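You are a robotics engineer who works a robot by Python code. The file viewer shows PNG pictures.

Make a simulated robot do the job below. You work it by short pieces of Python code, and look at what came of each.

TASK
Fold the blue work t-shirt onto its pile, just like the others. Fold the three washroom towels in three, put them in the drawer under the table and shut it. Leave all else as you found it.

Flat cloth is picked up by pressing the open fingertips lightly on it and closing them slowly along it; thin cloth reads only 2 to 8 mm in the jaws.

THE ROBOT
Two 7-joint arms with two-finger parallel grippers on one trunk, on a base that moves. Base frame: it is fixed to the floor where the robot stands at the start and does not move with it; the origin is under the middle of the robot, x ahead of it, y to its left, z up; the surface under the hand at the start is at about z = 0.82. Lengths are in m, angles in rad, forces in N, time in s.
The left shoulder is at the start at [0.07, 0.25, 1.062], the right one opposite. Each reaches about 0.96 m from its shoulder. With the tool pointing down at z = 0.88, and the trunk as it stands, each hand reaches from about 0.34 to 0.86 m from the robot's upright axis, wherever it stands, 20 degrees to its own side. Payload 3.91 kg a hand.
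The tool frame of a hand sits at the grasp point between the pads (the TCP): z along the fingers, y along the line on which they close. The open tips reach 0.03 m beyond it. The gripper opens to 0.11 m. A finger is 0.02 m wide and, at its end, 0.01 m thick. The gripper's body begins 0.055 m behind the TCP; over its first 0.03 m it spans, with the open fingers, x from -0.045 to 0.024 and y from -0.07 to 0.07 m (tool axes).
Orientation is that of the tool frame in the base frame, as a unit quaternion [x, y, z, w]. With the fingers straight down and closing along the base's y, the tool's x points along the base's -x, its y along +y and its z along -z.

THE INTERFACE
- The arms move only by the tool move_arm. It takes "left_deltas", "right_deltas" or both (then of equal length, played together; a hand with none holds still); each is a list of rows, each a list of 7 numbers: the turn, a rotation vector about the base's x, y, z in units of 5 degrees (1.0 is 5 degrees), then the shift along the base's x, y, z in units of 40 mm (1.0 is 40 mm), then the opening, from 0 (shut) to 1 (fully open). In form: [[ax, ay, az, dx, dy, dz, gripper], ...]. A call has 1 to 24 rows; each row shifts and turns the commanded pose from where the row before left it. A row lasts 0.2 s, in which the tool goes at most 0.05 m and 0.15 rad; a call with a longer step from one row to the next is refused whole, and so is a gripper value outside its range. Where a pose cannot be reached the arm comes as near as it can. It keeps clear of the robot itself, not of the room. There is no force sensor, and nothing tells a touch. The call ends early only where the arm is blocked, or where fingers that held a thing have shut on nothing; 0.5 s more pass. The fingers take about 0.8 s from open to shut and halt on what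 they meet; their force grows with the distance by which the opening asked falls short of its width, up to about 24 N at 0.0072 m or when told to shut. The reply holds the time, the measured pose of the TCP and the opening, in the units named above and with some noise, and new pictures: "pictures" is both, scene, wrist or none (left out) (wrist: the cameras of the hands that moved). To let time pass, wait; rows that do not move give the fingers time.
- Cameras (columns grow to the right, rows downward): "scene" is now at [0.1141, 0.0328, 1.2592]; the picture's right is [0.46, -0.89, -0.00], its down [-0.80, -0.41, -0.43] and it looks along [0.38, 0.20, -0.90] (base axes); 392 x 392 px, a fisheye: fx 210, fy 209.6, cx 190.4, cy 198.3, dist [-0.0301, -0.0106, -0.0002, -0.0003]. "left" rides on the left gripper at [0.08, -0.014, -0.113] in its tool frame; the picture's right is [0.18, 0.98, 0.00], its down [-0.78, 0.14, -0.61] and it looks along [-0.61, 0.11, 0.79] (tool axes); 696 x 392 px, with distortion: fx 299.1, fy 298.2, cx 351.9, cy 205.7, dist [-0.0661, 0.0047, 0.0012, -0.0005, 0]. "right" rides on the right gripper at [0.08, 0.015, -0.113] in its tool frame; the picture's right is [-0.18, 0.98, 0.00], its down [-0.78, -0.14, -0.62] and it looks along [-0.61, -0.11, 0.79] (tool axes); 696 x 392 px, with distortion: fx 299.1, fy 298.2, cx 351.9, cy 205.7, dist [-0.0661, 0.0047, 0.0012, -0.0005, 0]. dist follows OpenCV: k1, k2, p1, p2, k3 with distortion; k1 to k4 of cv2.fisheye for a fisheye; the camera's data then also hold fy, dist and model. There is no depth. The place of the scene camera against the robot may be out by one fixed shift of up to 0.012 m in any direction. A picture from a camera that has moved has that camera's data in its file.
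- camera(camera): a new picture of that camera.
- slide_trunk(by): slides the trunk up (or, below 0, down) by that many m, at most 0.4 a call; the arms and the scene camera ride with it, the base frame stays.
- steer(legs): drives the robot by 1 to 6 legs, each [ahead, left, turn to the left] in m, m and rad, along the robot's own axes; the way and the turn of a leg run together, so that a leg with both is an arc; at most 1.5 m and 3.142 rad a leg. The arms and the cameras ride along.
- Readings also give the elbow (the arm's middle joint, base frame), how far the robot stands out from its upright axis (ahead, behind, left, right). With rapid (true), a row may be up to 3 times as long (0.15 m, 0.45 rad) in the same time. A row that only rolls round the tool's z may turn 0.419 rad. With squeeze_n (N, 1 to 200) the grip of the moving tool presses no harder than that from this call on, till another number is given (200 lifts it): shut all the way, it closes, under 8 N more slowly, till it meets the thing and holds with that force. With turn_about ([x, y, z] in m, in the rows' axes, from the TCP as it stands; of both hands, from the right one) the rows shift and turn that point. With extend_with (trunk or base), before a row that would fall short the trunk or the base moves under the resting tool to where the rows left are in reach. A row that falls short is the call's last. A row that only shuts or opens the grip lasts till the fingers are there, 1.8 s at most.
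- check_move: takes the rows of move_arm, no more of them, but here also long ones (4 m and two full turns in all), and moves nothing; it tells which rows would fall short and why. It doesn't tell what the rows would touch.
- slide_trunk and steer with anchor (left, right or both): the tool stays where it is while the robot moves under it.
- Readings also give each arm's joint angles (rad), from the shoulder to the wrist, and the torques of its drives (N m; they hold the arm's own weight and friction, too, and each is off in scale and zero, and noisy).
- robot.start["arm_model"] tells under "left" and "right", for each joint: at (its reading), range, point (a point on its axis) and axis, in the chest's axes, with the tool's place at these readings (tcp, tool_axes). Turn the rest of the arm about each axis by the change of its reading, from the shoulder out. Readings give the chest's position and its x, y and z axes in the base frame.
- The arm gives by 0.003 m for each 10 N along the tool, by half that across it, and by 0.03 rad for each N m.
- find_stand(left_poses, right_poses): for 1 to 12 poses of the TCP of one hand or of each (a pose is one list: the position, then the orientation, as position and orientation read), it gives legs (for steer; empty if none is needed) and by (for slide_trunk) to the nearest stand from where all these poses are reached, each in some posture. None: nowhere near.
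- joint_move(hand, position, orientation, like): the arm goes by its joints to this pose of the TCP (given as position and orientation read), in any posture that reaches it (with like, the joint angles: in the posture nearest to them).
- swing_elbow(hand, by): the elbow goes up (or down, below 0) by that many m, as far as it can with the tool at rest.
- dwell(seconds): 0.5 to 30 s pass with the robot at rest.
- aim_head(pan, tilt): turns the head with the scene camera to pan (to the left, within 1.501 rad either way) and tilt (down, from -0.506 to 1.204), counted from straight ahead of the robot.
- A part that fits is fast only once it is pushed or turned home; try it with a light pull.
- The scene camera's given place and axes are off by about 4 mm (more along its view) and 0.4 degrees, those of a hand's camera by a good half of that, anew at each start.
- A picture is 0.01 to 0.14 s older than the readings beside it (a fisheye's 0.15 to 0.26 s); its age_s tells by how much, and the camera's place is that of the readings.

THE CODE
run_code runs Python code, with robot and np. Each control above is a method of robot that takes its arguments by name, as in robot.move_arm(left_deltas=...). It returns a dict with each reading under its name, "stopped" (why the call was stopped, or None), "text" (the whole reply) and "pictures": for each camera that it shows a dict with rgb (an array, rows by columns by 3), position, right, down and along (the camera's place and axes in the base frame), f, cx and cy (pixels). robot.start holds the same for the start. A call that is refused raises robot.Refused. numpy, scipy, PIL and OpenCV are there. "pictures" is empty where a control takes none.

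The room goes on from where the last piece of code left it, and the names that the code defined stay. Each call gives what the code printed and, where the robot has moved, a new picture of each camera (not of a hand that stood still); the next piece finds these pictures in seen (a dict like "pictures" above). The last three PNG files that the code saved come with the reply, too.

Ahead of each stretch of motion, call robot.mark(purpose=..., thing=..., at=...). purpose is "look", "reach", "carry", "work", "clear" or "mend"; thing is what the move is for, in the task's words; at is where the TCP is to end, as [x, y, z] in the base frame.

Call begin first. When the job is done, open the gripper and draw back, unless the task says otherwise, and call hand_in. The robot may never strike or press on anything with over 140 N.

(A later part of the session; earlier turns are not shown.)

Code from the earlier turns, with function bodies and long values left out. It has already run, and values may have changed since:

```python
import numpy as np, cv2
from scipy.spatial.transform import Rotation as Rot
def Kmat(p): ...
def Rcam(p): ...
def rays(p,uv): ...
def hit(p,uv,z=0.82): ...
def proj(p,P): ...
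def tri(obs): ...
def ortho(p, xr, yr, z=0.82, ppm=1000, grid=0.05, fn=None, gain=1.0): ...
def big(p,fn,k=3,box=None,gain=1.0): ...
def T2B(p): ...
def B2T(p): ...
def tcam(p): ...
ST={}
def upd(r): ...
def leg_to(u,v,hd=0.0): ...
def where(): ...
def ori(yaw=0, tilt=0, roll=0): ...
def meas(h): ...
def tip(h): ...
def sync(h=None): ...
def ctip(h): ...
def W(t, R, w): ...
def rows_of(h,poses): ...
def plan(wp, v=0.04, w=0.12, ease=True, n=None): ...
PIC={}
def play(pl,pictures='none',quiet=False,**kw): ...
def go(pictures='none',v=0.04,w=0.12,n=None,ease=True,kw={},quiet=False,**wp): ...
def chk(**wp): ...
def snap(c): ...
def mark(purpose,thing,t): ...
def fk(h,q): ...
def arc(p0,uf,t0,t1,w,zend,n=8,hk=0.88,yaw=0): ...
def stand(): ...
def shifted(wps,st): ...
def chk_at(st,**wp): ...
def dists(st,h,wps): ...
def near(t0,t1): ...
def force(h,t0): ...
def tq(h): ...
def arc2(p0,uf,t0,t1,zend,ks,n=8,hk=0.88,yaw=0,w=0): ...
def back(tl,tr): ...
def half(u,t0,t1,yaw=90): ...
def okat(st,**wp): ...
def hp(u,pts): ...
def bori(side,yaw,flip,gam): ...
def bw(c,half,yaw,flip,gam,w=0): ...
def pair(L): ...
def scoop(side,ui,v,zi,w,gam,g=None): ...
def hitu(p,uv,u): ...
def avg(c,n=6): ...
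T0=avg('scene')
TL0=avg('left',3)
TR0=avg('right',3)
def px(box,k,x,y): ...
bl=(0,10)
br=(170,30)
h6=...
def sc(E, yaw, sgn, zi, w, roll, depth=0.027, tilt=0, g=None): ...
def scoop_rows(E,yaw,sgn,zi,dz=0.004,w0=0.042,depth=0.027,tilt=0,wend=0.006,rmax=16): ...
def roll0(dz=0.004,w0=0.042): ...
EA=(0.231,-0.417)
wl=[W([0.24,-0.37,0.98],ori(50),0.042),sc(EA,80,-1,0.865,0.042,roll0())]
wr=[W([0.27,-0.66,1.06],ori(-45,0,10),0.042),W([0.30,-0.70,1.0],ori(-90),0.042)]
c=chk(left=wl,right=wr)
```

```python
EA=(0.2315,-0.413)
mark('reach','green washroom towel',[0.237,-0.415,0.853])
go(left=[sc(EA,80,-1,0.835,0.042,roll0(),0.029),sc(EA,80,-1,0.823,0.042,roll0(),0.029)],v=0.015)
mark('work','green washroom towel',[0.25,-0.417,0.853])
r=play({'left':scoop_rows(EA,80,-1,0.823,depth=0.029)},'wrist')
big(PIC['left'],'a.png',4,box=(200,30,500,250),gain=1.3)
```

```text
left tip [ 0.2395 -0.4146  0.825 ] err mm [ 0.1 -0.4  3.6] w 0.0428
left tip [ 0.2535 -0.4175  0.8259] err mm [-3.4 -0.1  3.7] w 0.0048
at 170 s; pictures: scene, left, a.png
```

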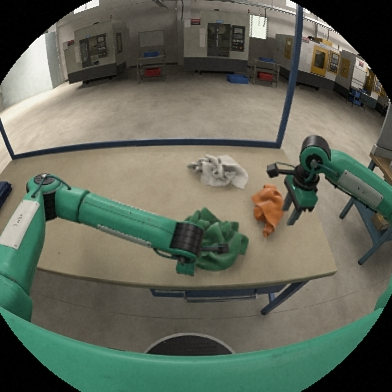

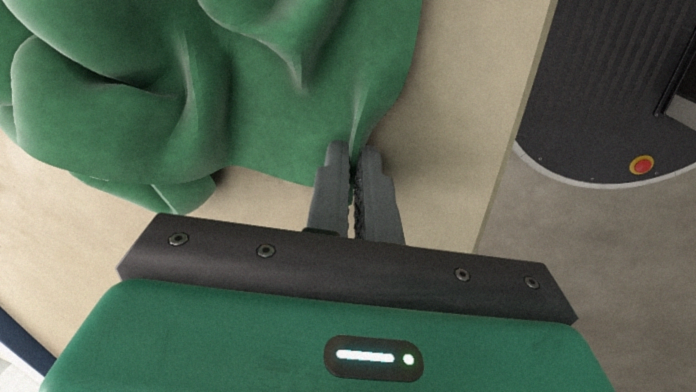

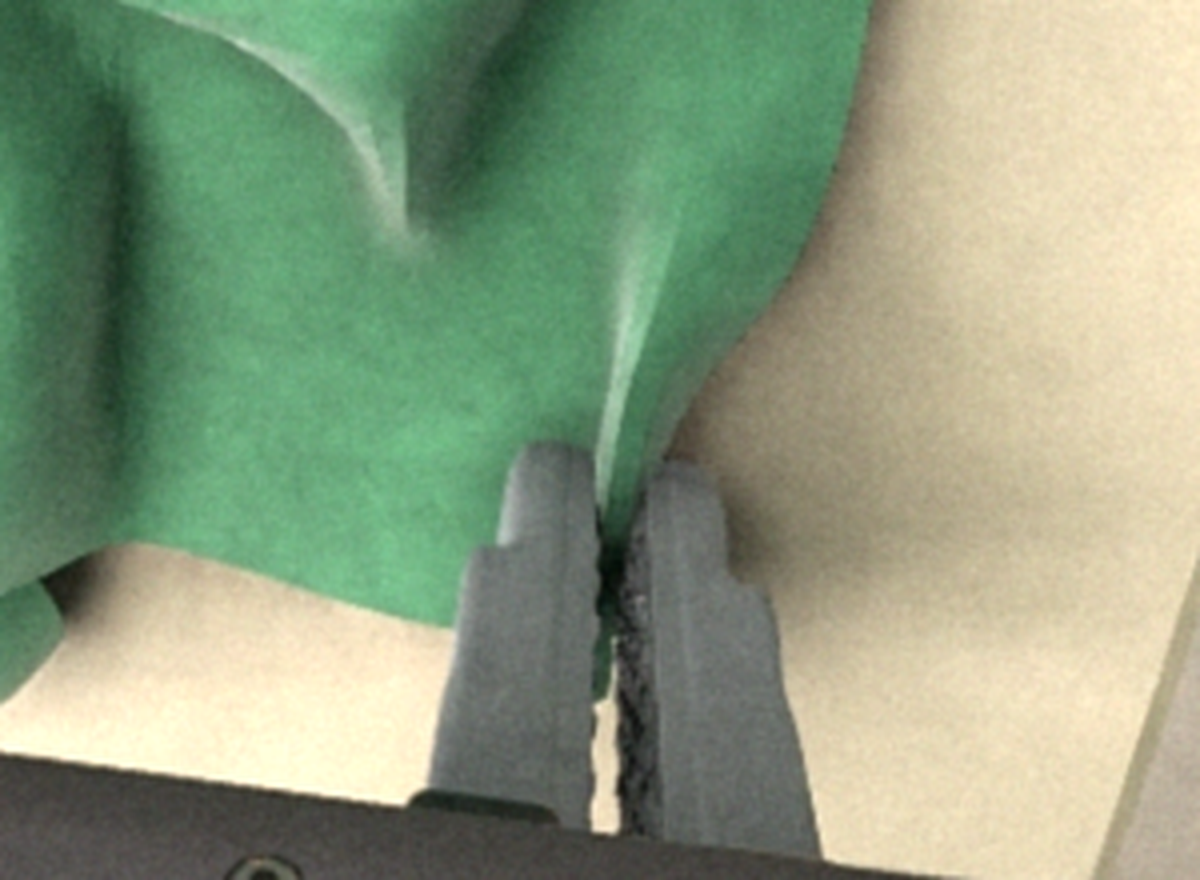

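```python
wl=[W([0.27,-0.405,0.90],ori(85,0,-8),0),W([0.33,-0.37,1.0],ori(90,-10,0),0)]
wr=[W([0.30,-0.67,0.97],ori(-150),0.042),W([0.30,-0.62,0.905],ori(-202),0.042)]
c=chk(left=wl,right=wr)
if 'every row' in c['text']:
    mark('reach','green washroom towel',[0.30,-0.62,0.935])
    r=go(left=wl,right=wr,v=0.035,w=0.14,pictures='both'); where()
    ortho(PIC['right'],(0.18,0.42),(-0.72,-0.44),z=0.827,ppm=3400,grid=0.02,fn='a.png',gain=1.3)
    big(PIC['scene'],'b.png',6,box=(130,140,310,300),gain=1.3)
```

```text
every row is in reach
left tip [ 0.3305 -0.3697  1.    ] err mm [ 0.5  0.3 -0. ] w 0.0045
right tip [ 0.3    -0.6186  0.9058] err mm [0.1 1.3 0.8] w 0.0427
base T [-0.198 -0.415] 0.007 chest z 1.2184 t 173.7
left [ 0.3305 -0.3645  1.0295] w 0.0045 z [-0.   -0.17 -0.98] y [-1.  0.  0.] q [ 1.57  0.53 -1.56  1.88 -1.53  1.41 -0.24] elb [0.22 0.02 1.22]
right [ 0.3001 -0.6187  0.9358] w 0.0427 z [-0.    0.01 -1.  ] y [-0.38 -0.93 -0.  ] q [ 1.2   0.85 -1.37  2.04 -1.82  1.6   1.55] elb [ 0.13 -0.95  1.12]
at 174 s; pictures: scene, right, left, a.png, b.png
```

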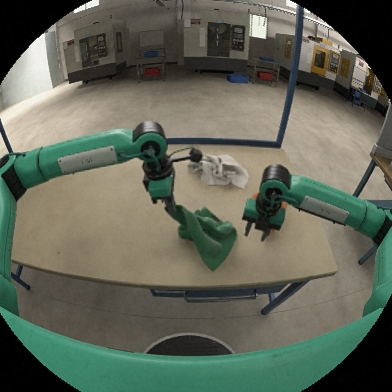

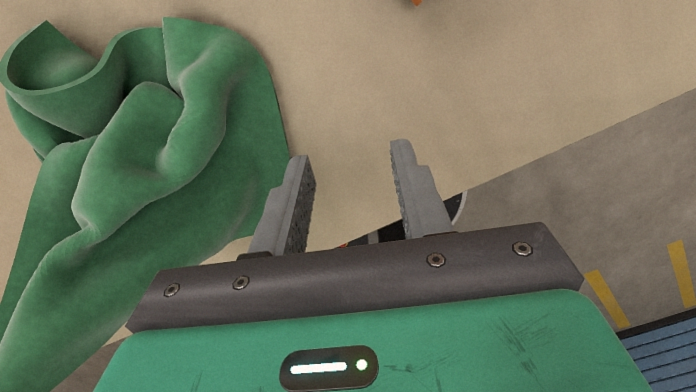

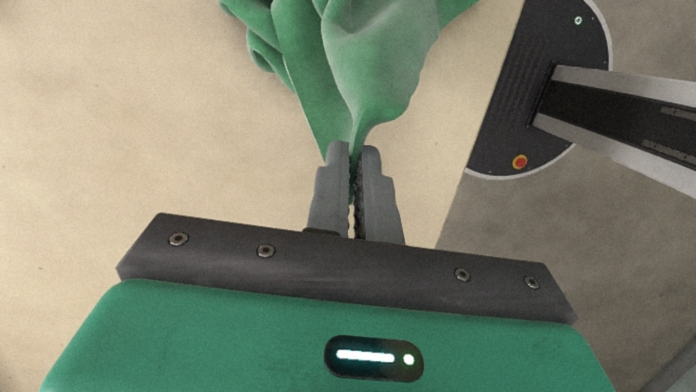

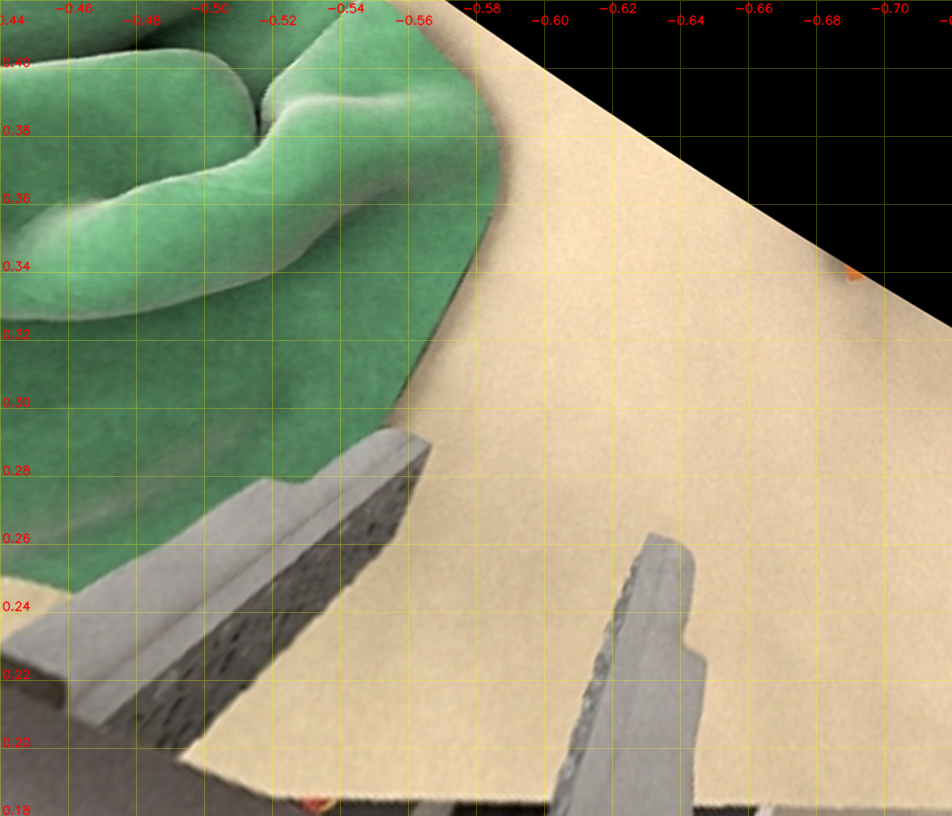

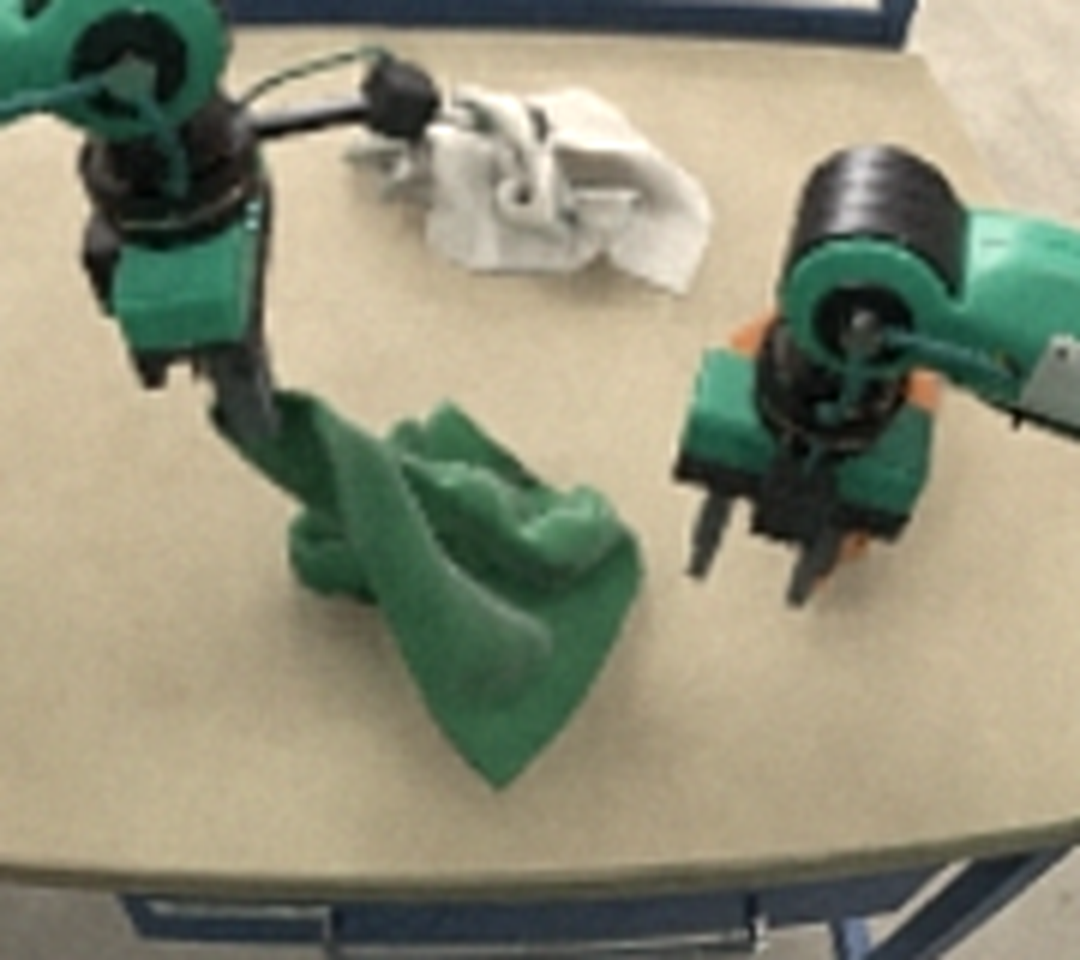

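```python
Sx=avg('scene',4)
ortho(Sx,(0.16,0.5),(-0.66,-0.32),z=0.826,ppm=2800,grid=0.02,fn='a.png',gain=1.4)
ortho(PIC['right'],(0.16,0.5),(-0.66,-0.32),z=0.826,ppm=2800,grid=0.02,fn='b.png',gain=1.4)
ortho(PIC['left'],(0.16,0.5),(-0.66,-0.32),z=0.826,ppm=2800,grid=0.02,fn='c.png',gain=1.2)
print('scene offset at A',hit(T0,px((165,140),8,143,1027),0.825))
```

```text
scene offset at A [[ 0.23054621 -0.38653307  0.825     ]]
at 174 s; pictures: a.png, b.png, c.png
```

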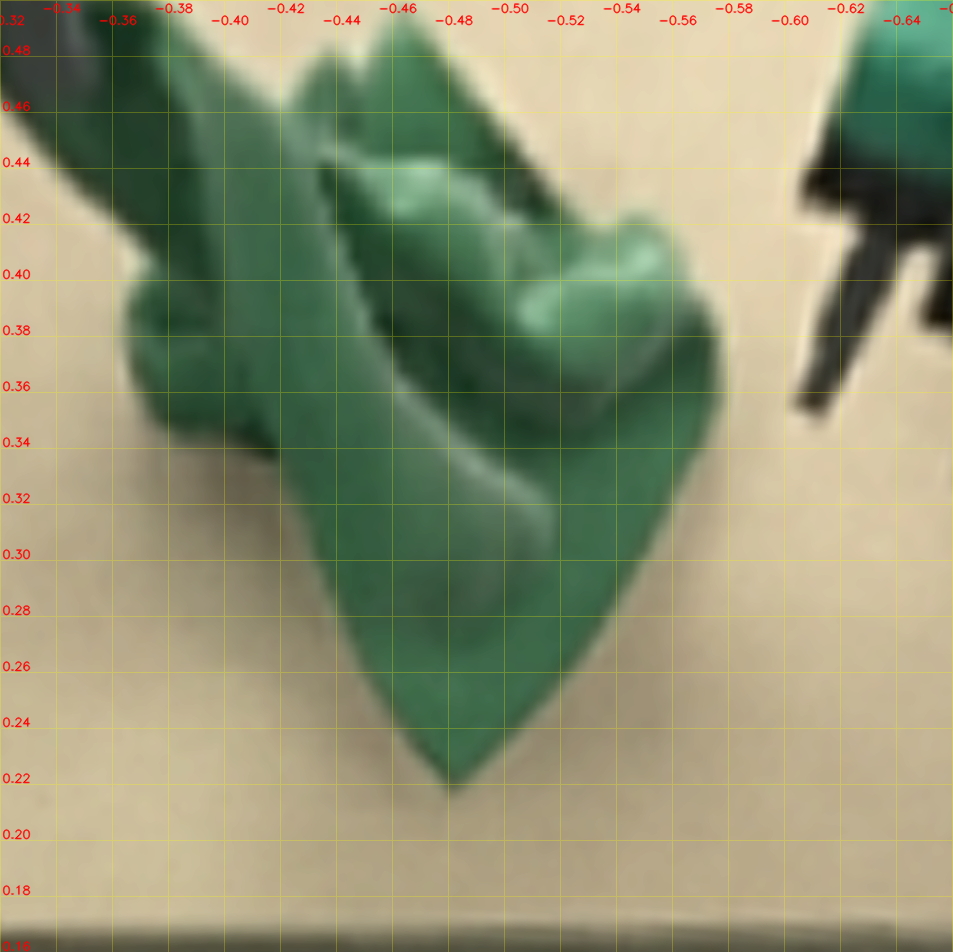

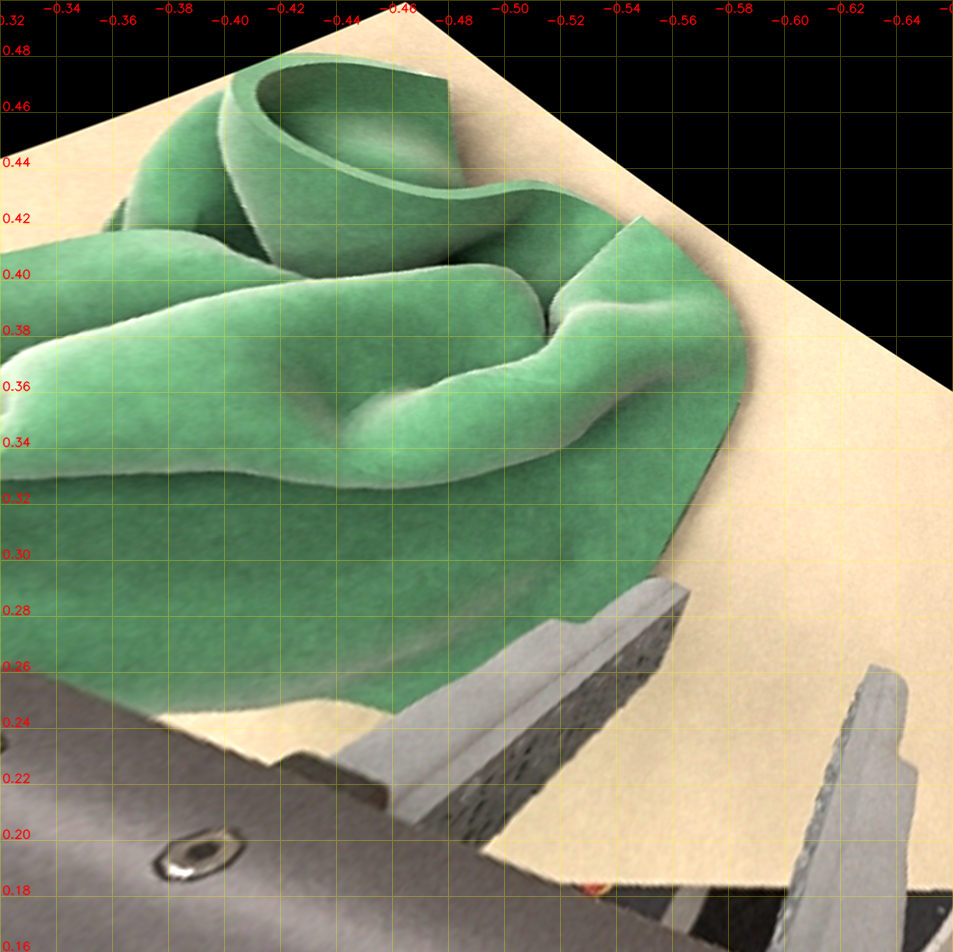

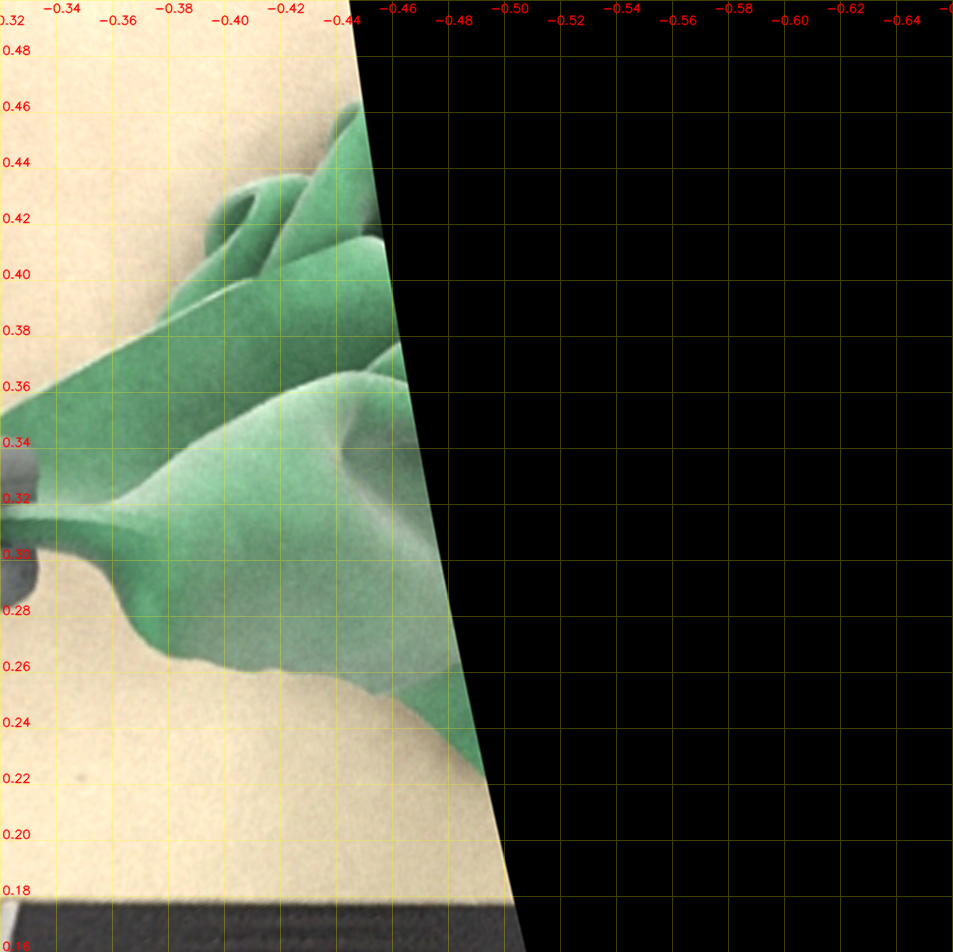

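```python
EB=(0.234,-0.479)
wl=[W([0.345,-0.34,0.955],ori(90,-20),0),W([0.355,-0.32,0.905],ori(90,-28),0)]
wr=[W([0.25,-0.56,0.905],ori(-165,-5),0.042),sc(EB,-133,1,0.862,0.042,roll0(),0.029,-10)]
c=chk(left=wl,right=wr)
if 'every row' in c['text']:
    mark('reach','green washroom towel',[0.235,-0.49,0.89])
    r=go(left=wl,right=wr,v=0.035,w=0.14,pictures='both'); where()
    ortho(PIC['right'],(0.16,0.34),(-0.58,-0.40),z=0.826,ppm=4000,grid=0.02,fn='a.png',gain=1.3)
```

```text
every row is in reach
left tip [ 0.3548 -0.3198  0.9046] err mm [-0.2  0.1 -0.4] w 0.0045
right tip [ 0.2388 -0.4838  0.8616] err mm [-1.   0.8  1.3] w 0.0427
base T [-0.198 -0.415] 0.007 chest z 1.2211 t 177.1
left [ 0.3548 -0.3058  0.9311] w 0.0045 z [-0.   -0.47 -0.88] y [-1.  0.  0.] q [ 1.29  0.76 -1.52  1.83 -1.55  1.06 -0.57] elb [0.16 0.1  1.14]
right [ 0.2337 -0.486   0.8911] w 0.0427 z [ 0.17  0.07 -0.98] y [ 0.73 -0.68  0.08] q [ 1.2   0.6  -1.61  2.18 -2.14  1.48  0.78] elb [ 0.19 -0.87  1.1 ]
at 177 s; pictures: scene, right, left, a.png
```

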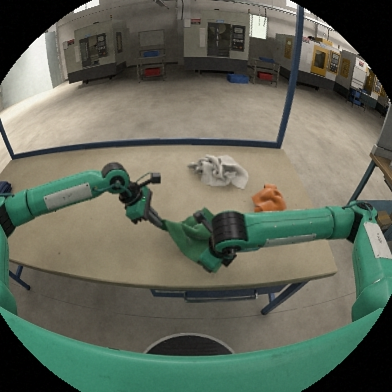

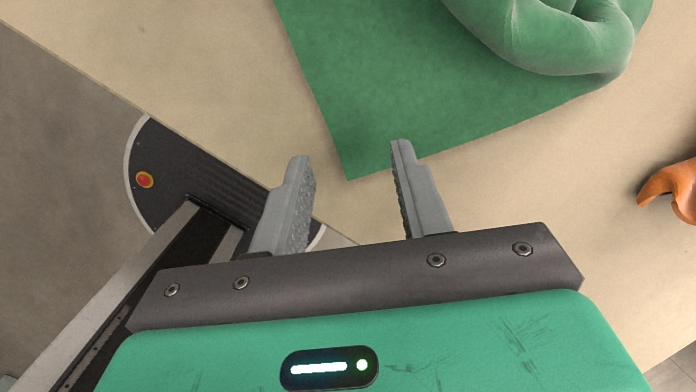

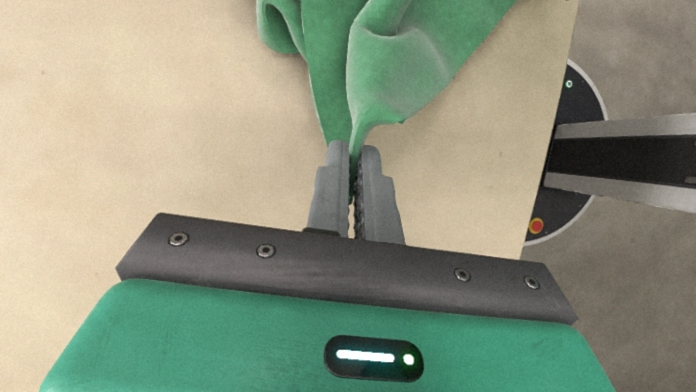

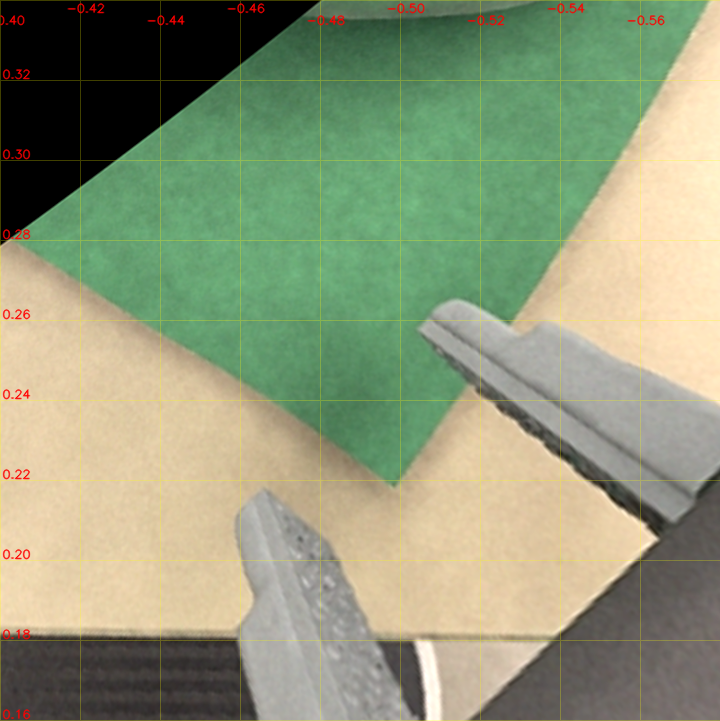

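```python
EB=(0.2297,-0.483)
go(right=[sc(EB,-125,1,0.836,0.042,roll0(),0.029,-3),sc(EB,-125,1,0.8235,0.042,roll0(),0.029,-3)],v=0.015)
mark('work','green washroom towel',[0.25,-0.497,0.853])
r=play({'right':scoop_rows(EB,-125,1,0.8235,depth=0.029,tilt=-3)})
wl=[W([0.36,-0.30,0.96],ori(90,-25),0),W([0.38,-0.285,1.2],ori(90,-25),0)]
wr=[W([0.28,-0.51,0.93],ori(-110,-10,8),0),W([0.38,-0.525,1.2],ori(-90,-25),0)]
c=chk(left=wl,right=wr)
if ST['right_grip_width']>0.002 and 'every row' in c['text']:
    mark('work','green washroom towel',[0.38,-0.54,1.227])
    r=go(left=wl,right=wr,v=0.04,w=0.14,pictures='both'); where()
    big(PIC['scene'],'b.png',5,box=(90,40,310,300),gain=1.3)
```

```text
right tip [ 0.2355 -0.487   0.8234] err mm [-0.7  0.5  1.5] w 0.0428
right tip [ 0.2504 -0.4976  0.8242] err mm [-0.6  0.3  1.4] w 0.0043
every row is in reach
left tip [ 0.3799 -0.2848  1.2002] err mm [0.1 0.1 0.2] w 0.0045
right tip [ 0.38   -0.5246  1.2007] err mm [-0.   0.6  0.8] w 0.0043
base T [-0.198 -0.415] 0.007 chest z 1.2202 t 183.3
left [ 0.3801 -0.2722  1.2274] w 0.0045 z [-0.01 -0.42 -0.91] y [-1.    0.    0.01] q [ 1.73  0.73 -1.31  1.7  -1.17  1.54 -0.53] elb [0.17 0.09 1.27]
right [ 0.38   -0.5371  1.228 ] w 0.0043 z [-0.    0.42 -0.91] y [ 1. -0. -0.] q [ 1.66  0.69 -1.21  1.7  -1.23  1.59 -0.47] elb [ 0.19 -0.9   1.26]
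at 184 s; pictures: scene, right, left, b.png
```

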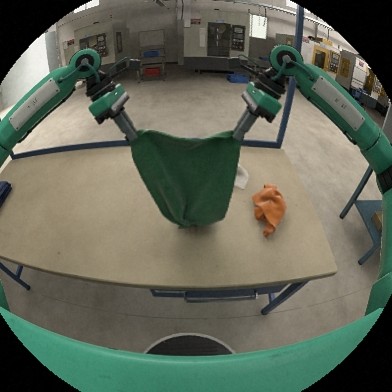

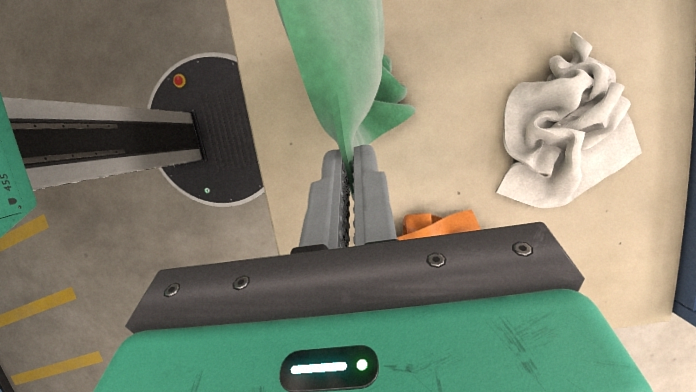

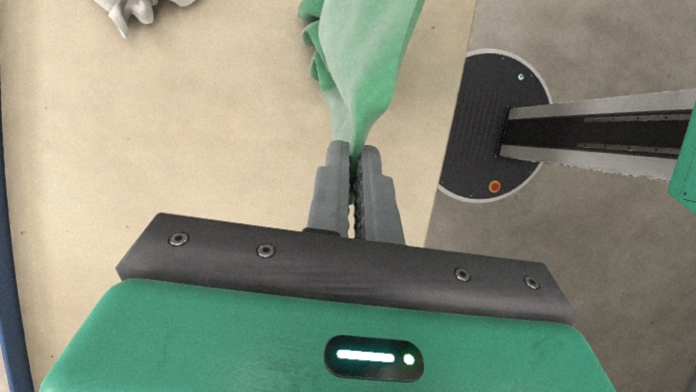

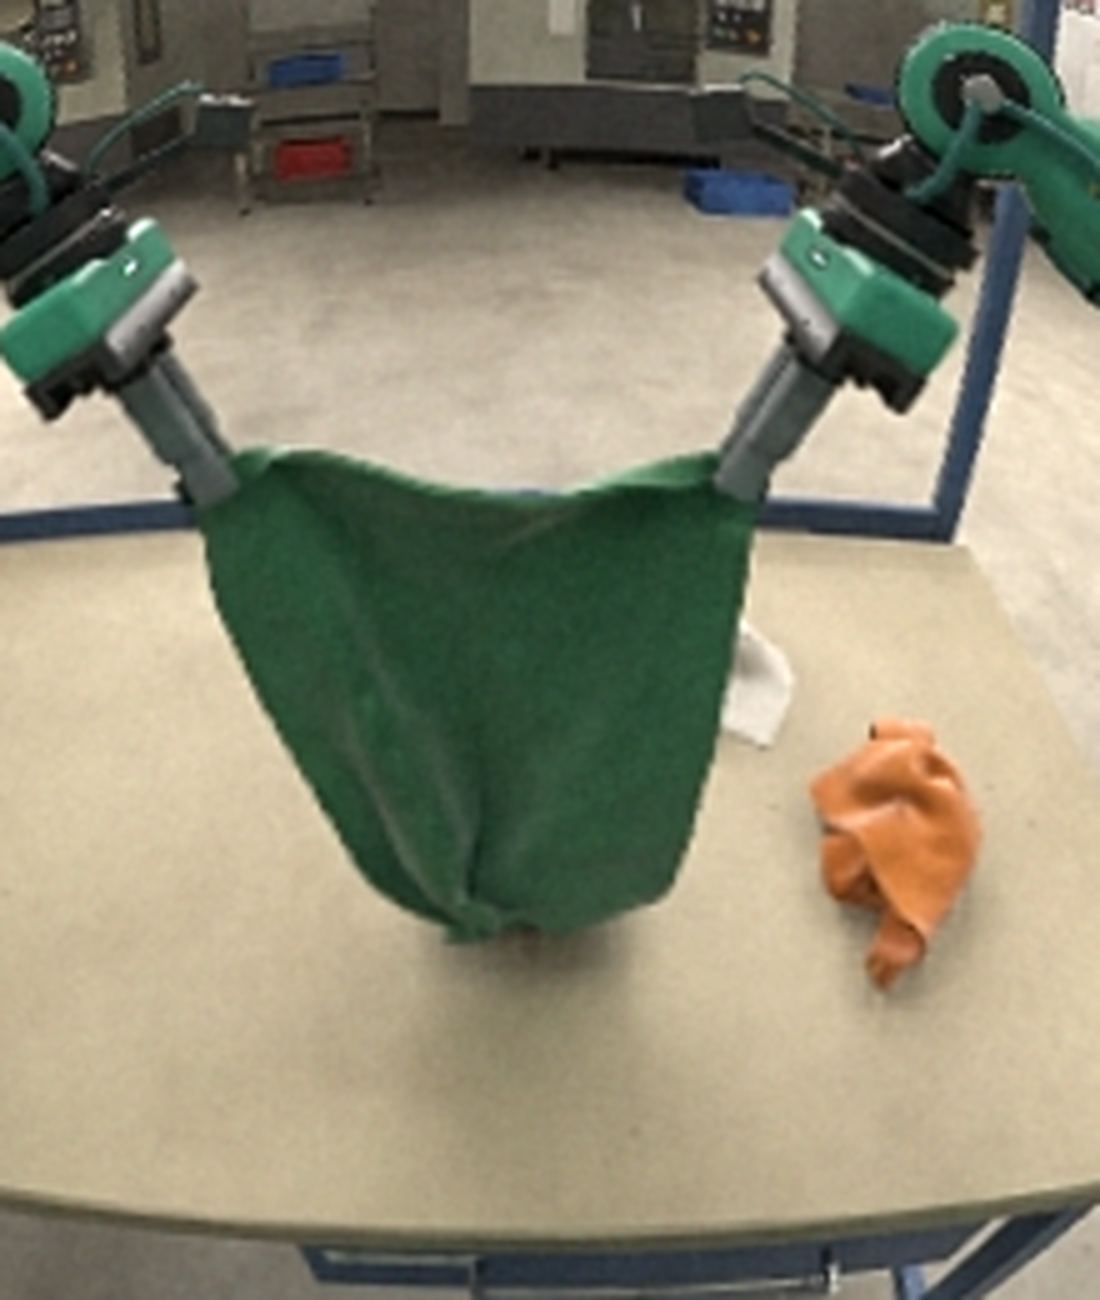

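```python
def tw(u,v,z,half,lean,pitch=0,w=0):
    # both hands on a towel's edge; lean: fingers inward; pitch>0: fingers point away from the robot
    P=Rot.from_euler('y',-pitch,degrees=True)
    return W([u,v+half,z],P*ori(90,-lean),w),W([u,v-half,z],P*ori(-90,-lean),w)
def tws(L):
    x=[tw(*a) for a in L]; return dict(left=[a[0] for a in x],right=[a[1] for a in x])
wp=tws([(0.38,-0.405,1.40,0.129,40)])
c=chk(**wp)
if 'every row' in c['text']:
    mark('work','green washroom towel',[0.38,-0.553,1.423])
    r=go(**wp,v=0.045,pictures='both'); where()
    Sx=avg('scene',3); big(Sx,'b.png',4,box=(70,0,330,300),gain=1.3)
```

```text
every row is in reach
left tip [ 0.3799 -0.2778  1.401 ] err mm [-0.1 -1.7  0.9] w 0.0045
right tip [ 0.3793 -0.5319  1.4021] err mm [-0.5  2.2  2.2] w 0.0043
base T [-0.198 -0.415] 0.007 chest z 1.2214 t 186.6
left [ 0.3799 -0.2584  1.4239] w 0.0045 z [-0.   -0.64 -0.76] y [-1. -0.  0.] q [ 1.91  0.66 -1.13  1.4  -0.94  1.66 -0.54] elb [0.17 0.07 1.34]
right [ 0.3795 -0.5511  1.4252] w 0.0043 z [-0.01  0.64 -0.77] y [ 1.    0.01 -0.  ] q [ 1.86  0.62 -1.04  1.4  -1.    1.7  -0.48] elb [ 0.19 -0.88  1.33]
at 188 s; pictures: scene, right, left, b.png
```

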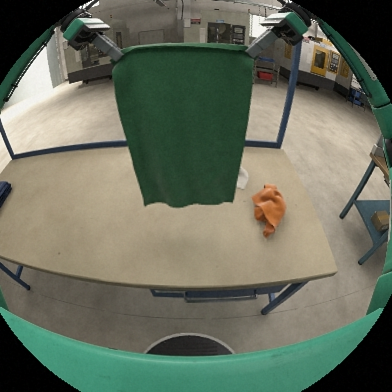

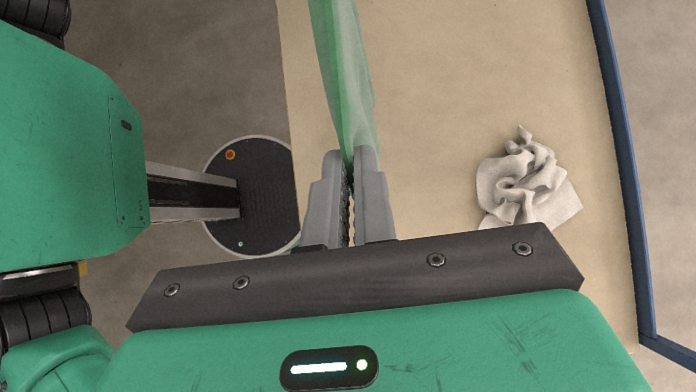

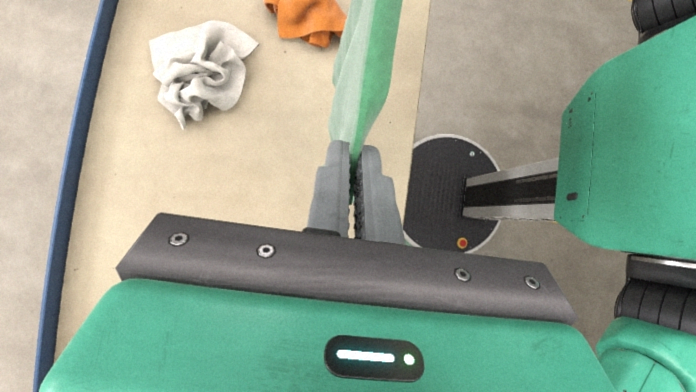

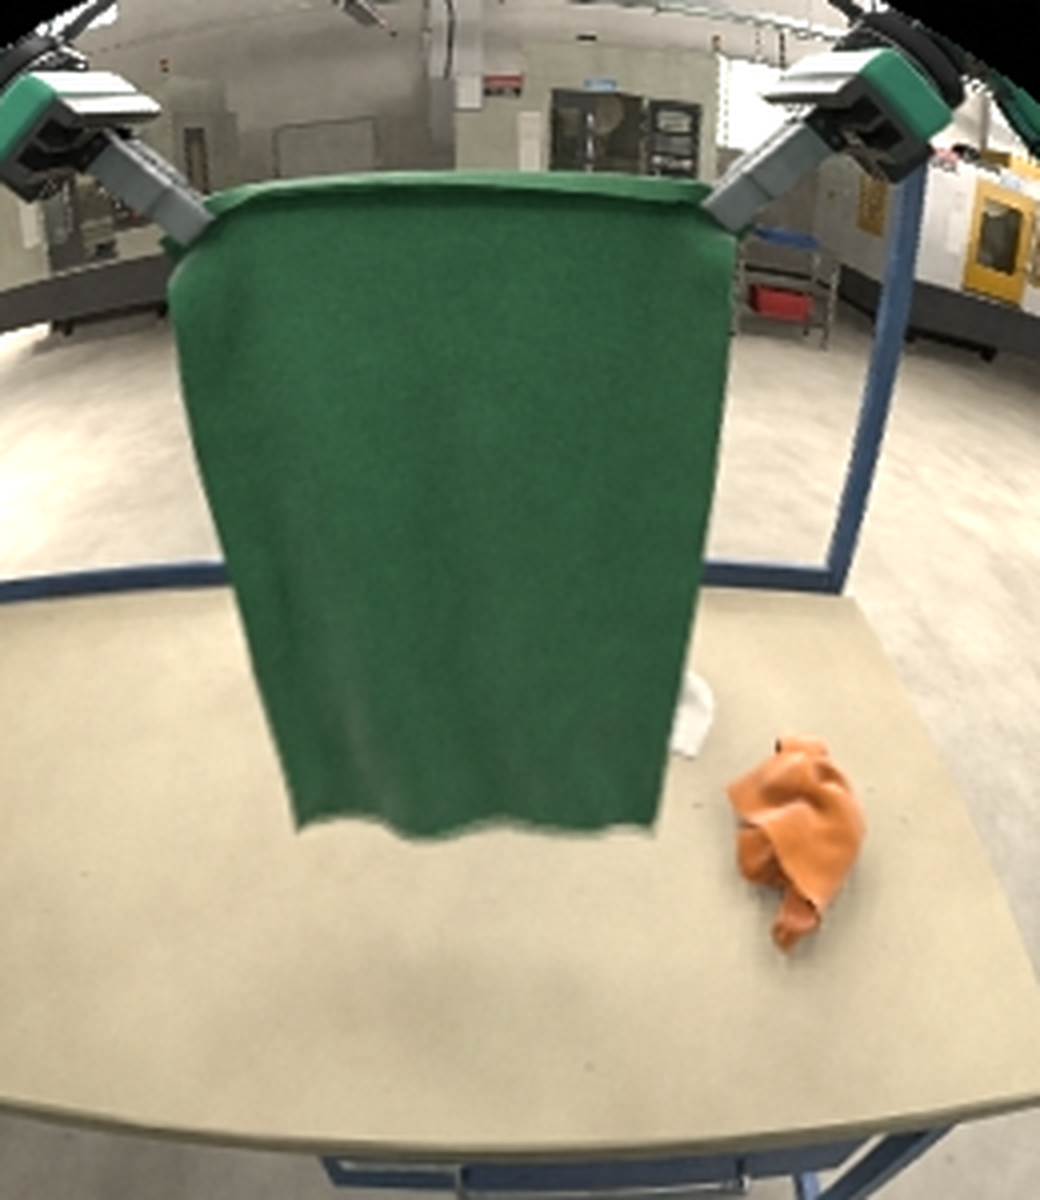

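```python
b=(70,0)
print(hitu(Sx,[px(b,4,298,832),px(b,4,655,833),px(b,4,480,828),px(b,4,170,290),px(b,4,735,240),px(b,4,460,175)],0.375).round(3))
print('drawer front', hitu(T0,np.array([[457,888],[841,875],[556,903],[770,893]])/3-.33,0.17).round(3))
print('handle', tri([(T0,(556/3-.33,903/3-.33)),(TR0,(339,1))]), tri([(T0,(770/3-.33,893/3-.33)),(TR0,(177,38))]))
big(T0,'a.png',7,box=(140,275,320,320),gain=1.6)
```

```text
[[ 0.375 -0.265  0.955]
 [ 0.375 -0.546  0.956]
 [ 0.375 -0.408  0.961]
 [ 0.375 -0.249  1.374]
 [ 0.375 -0.536  1.398]
 [ 0.375 -0.4    1.423]]
drawer front [[ 0.17  -0.272  0.695]
 [ 0.17  -0.761  0.689]
 [ 0.17  -0.392  0.643]
 [ 0.17  -0.674  0.644]]
handle (array([ 0.16940318, -0.38986554,  0.65668837]), [0.0037786496192807506, 0.003778649619280764]) (array([ 0.16370682, -0.66449582,  0.66955285]), [0.0014738235454422755, 0.0014738235454421604])
at 188 s; pictures: a.png
```

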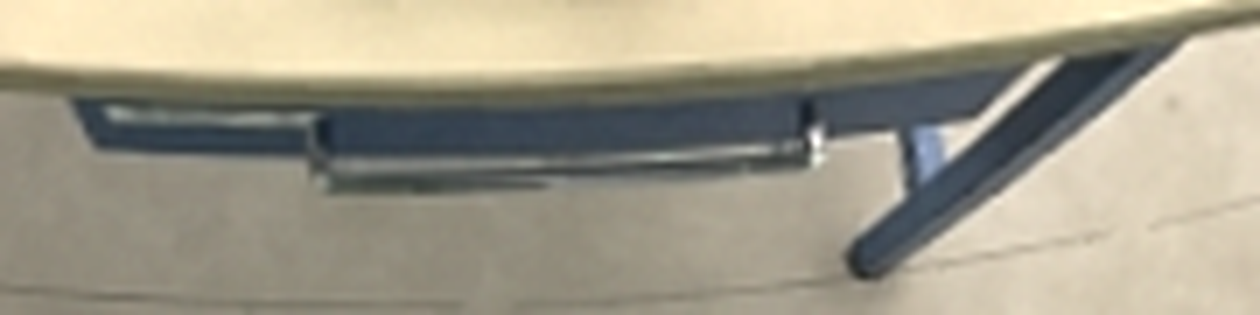

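```python
def lay_paths(vc,half,ell=0.443,u0=0.195,B=0.158):
    z0=0.824; c=u0+2*B+0.006; sm=u0+ell
    out=[(0.22,vc,z0+ell+0.09,half,40,0),(u0-0.03,vc,z0+ell+0.02,half,38,0),(u0+0.02,vc,z0+ell-0.03,half,36,0),(0.37,vc,z0+sm-0.37+0.005,half,30,-5),(c+0.04,vc,z0+sm-c-0.04+0.012,half,22,-15)]
    back=[(c-0.005,vc,z0+0.103,half,20,0),(c-0.06,vc,z0+0.07,half,18,15),(c-0.10,vc,z0+0.034,half,16,25)]
    return out,back
out,back=lay_paths(0.15,0.125)
t=okat((-0.15,0.15,0,1.22),**tws(out+back)); print(t[:600])
if 'every row' in t:
    mark('carry','green washroom towel',[0.43,0.30,1.423])
    go(**tws([(0.38,-0.405,1.40,0.125,40)]),n=1,quiet=True)
    r=upd(robot.steer(legs=[leg_to(-0.15,0.15,0.0)])); sync(); where()
    mark('work','green washroom towel',[0.56,0.286,0.94])
    r=go(**tws(out),v=0.03,pictures='both')
    Sx=avg('scene',3); ortho(Sx,(0.13,0.7),(-0.15,0.45),z=0.826,ppm=1600,fn='a.png',gain=1.3)
```

```text
every row is in reach
base T [-0.152  0.143] 0.006 chest z 1.2214 t 195.6
left [0.4271 0.2932 1.4233] w 0.0045 z [ 0.   -0.64 -0.77] y [-1. -0.  0.] q [ 1.91  0.66 -1.13  1.4  -0.94  1.66 -0.53] elb [0.22 0.62 1.34]
right [0.427  0.006  1.4237] w 0.0043 z [-0.01  0.64 -0.77] y [ 1.    0.   -0.01] q [ 1.86  0.62 -1.04  1.4  -1.    1.69 -0.48] elb [ 0.24 -0.32  1.33]
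left tip [0.556  0.2772 0.9156] err mm [-1.1  2.3 -1.4] w 0.0045
right tip [0.557  0.0272 0.9168] err mm [ 0.1  2.3 -0.2] w 0.0043
at 204 s; pictures: scene, right, left, a.png
```

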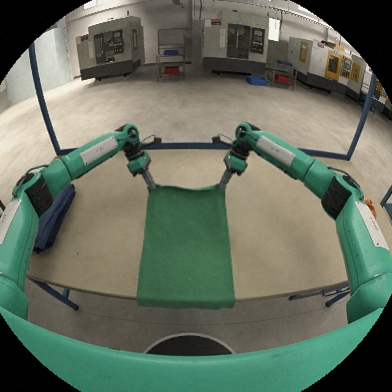

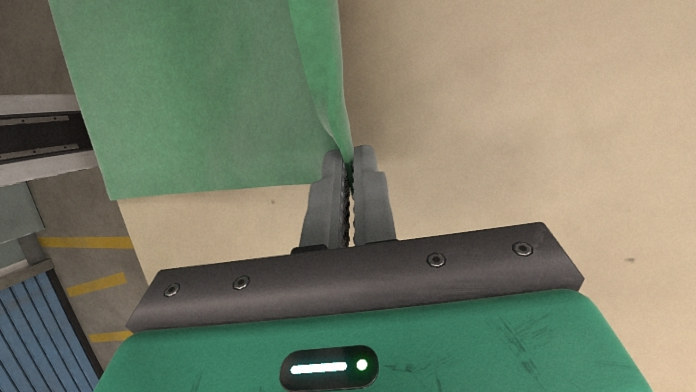

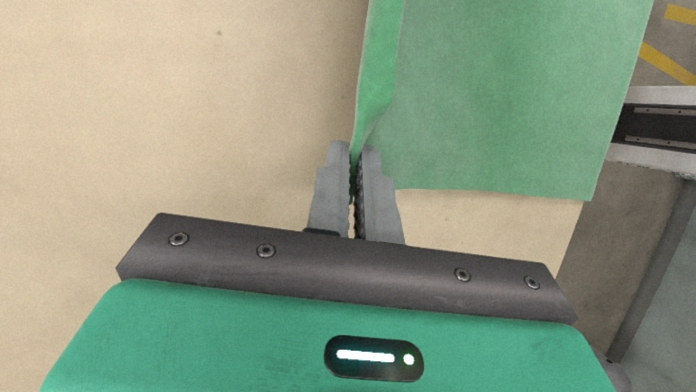

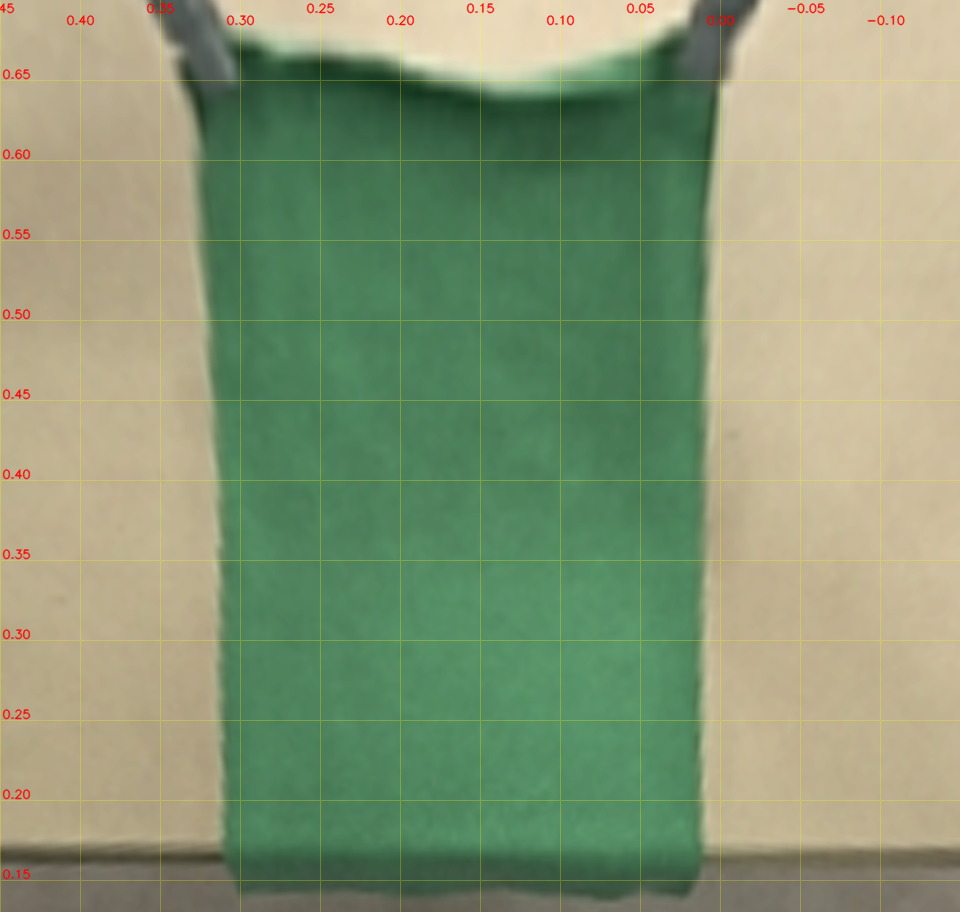

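```python
mark('work','green washroom towel',[0.62,0.286,0.93])
r=go(**tws([(0.618,0.15,0.905,0.126,20,-3)]),v=0.025,pictures='both')
Sx=avg('scene',3); ortho(Sx,(0.13,0.75),(-0.15,0.45),z=0.826,ppm=1500,fn='a.png',gain=1.3)
ortho(PIC['left'],(0.13,0.75),(0.15,0.45),z=0.826,ppm=1500,grid=0.02,fn='b.png')
ortho(PIC['right'],(0.13,0.75),(-0.15,0.15),z=0.826,ppm=1500,grid=0.02,fn='c.png')
```

```text
left tip [0.6176 0.2776 0.9048] err mm [-0.2  1.5 -0.2] w 0.0045
right tip [0.6183 0.0266 0.9048] err mm [ 0.4  2.6 -0.3] w 0.0043
at 205 s; pictures: scene, right, left, a.png, b.png, c.png
```

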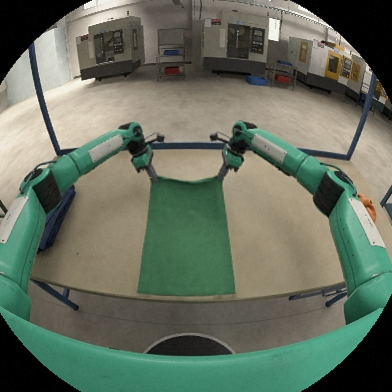

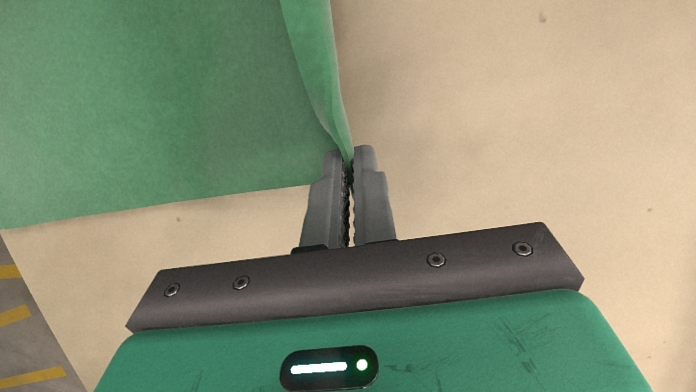

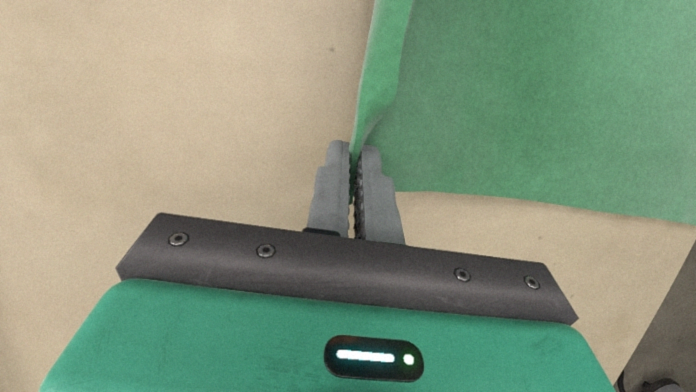

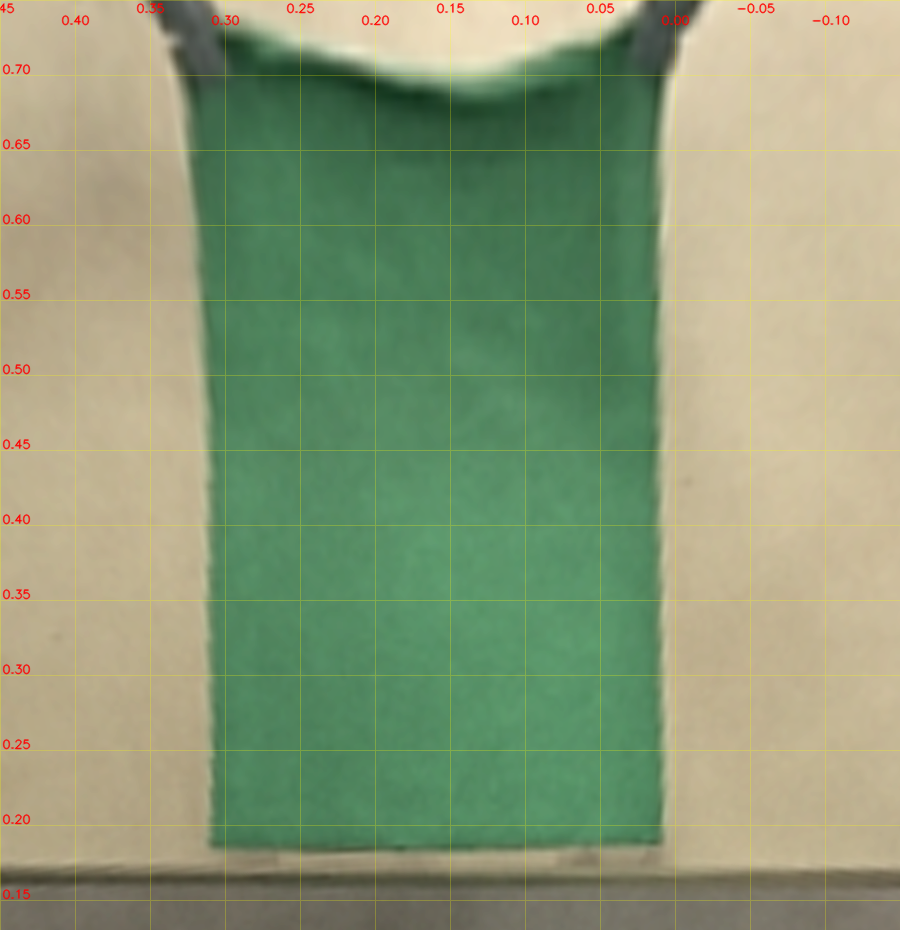

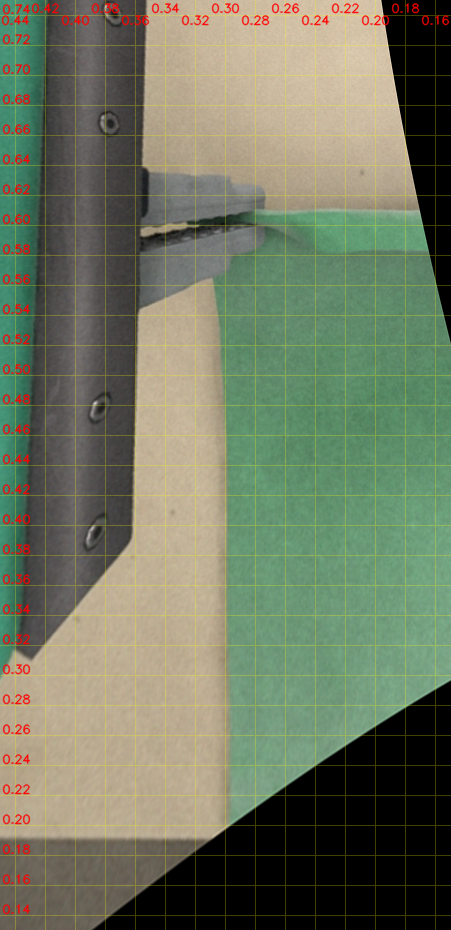

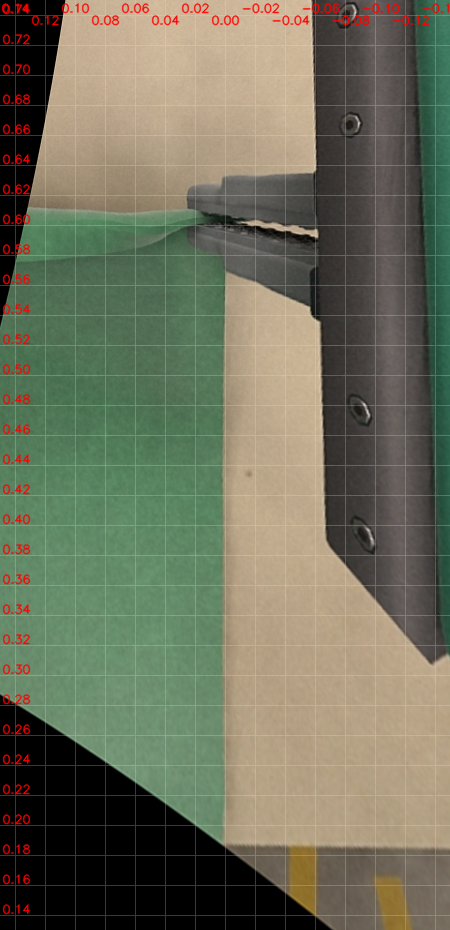

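```python
mark('work','green washroom towel',[0.415,0.283,0.885])
back=[(0.575,0.15,0.92,0.126,20,0),(0.525,0.15,0.93,0.126,20,5),(0.47,0.15,0.897,0.126,18,15),(0.428,0.15,0.858,0.126,16,22)]
r=go(**tws(back),v=0.022,pictures='both')
Sx=avg('scene',3); ortho(Sx,(0.13,0.6),(-0.1,0.4),z=0.83,ppm=1800,fn='a.png',gain=1.3)
ortho(PIC['left'],(0.3,0.6),(0.15,0.4),z=0.83,ppm=2500,grid=0.02,fn='b.png')
ortho(PIC['right'],(0.3,0.6),(-0.1,0.15),z=0.83,ppm=2500,grid=0.02,fn='c.png')
```

```text
left tip [0.4269 0.2776 0.8574] err mm [-1.   1.7 -0.6] w 0.0045
right tip [0.428  0.026  0.8584] err mm [-0.1  2.   0.4] w 0.0043
at 208 s; pictures: scene, right, left, a.png, b.png, c.png
```

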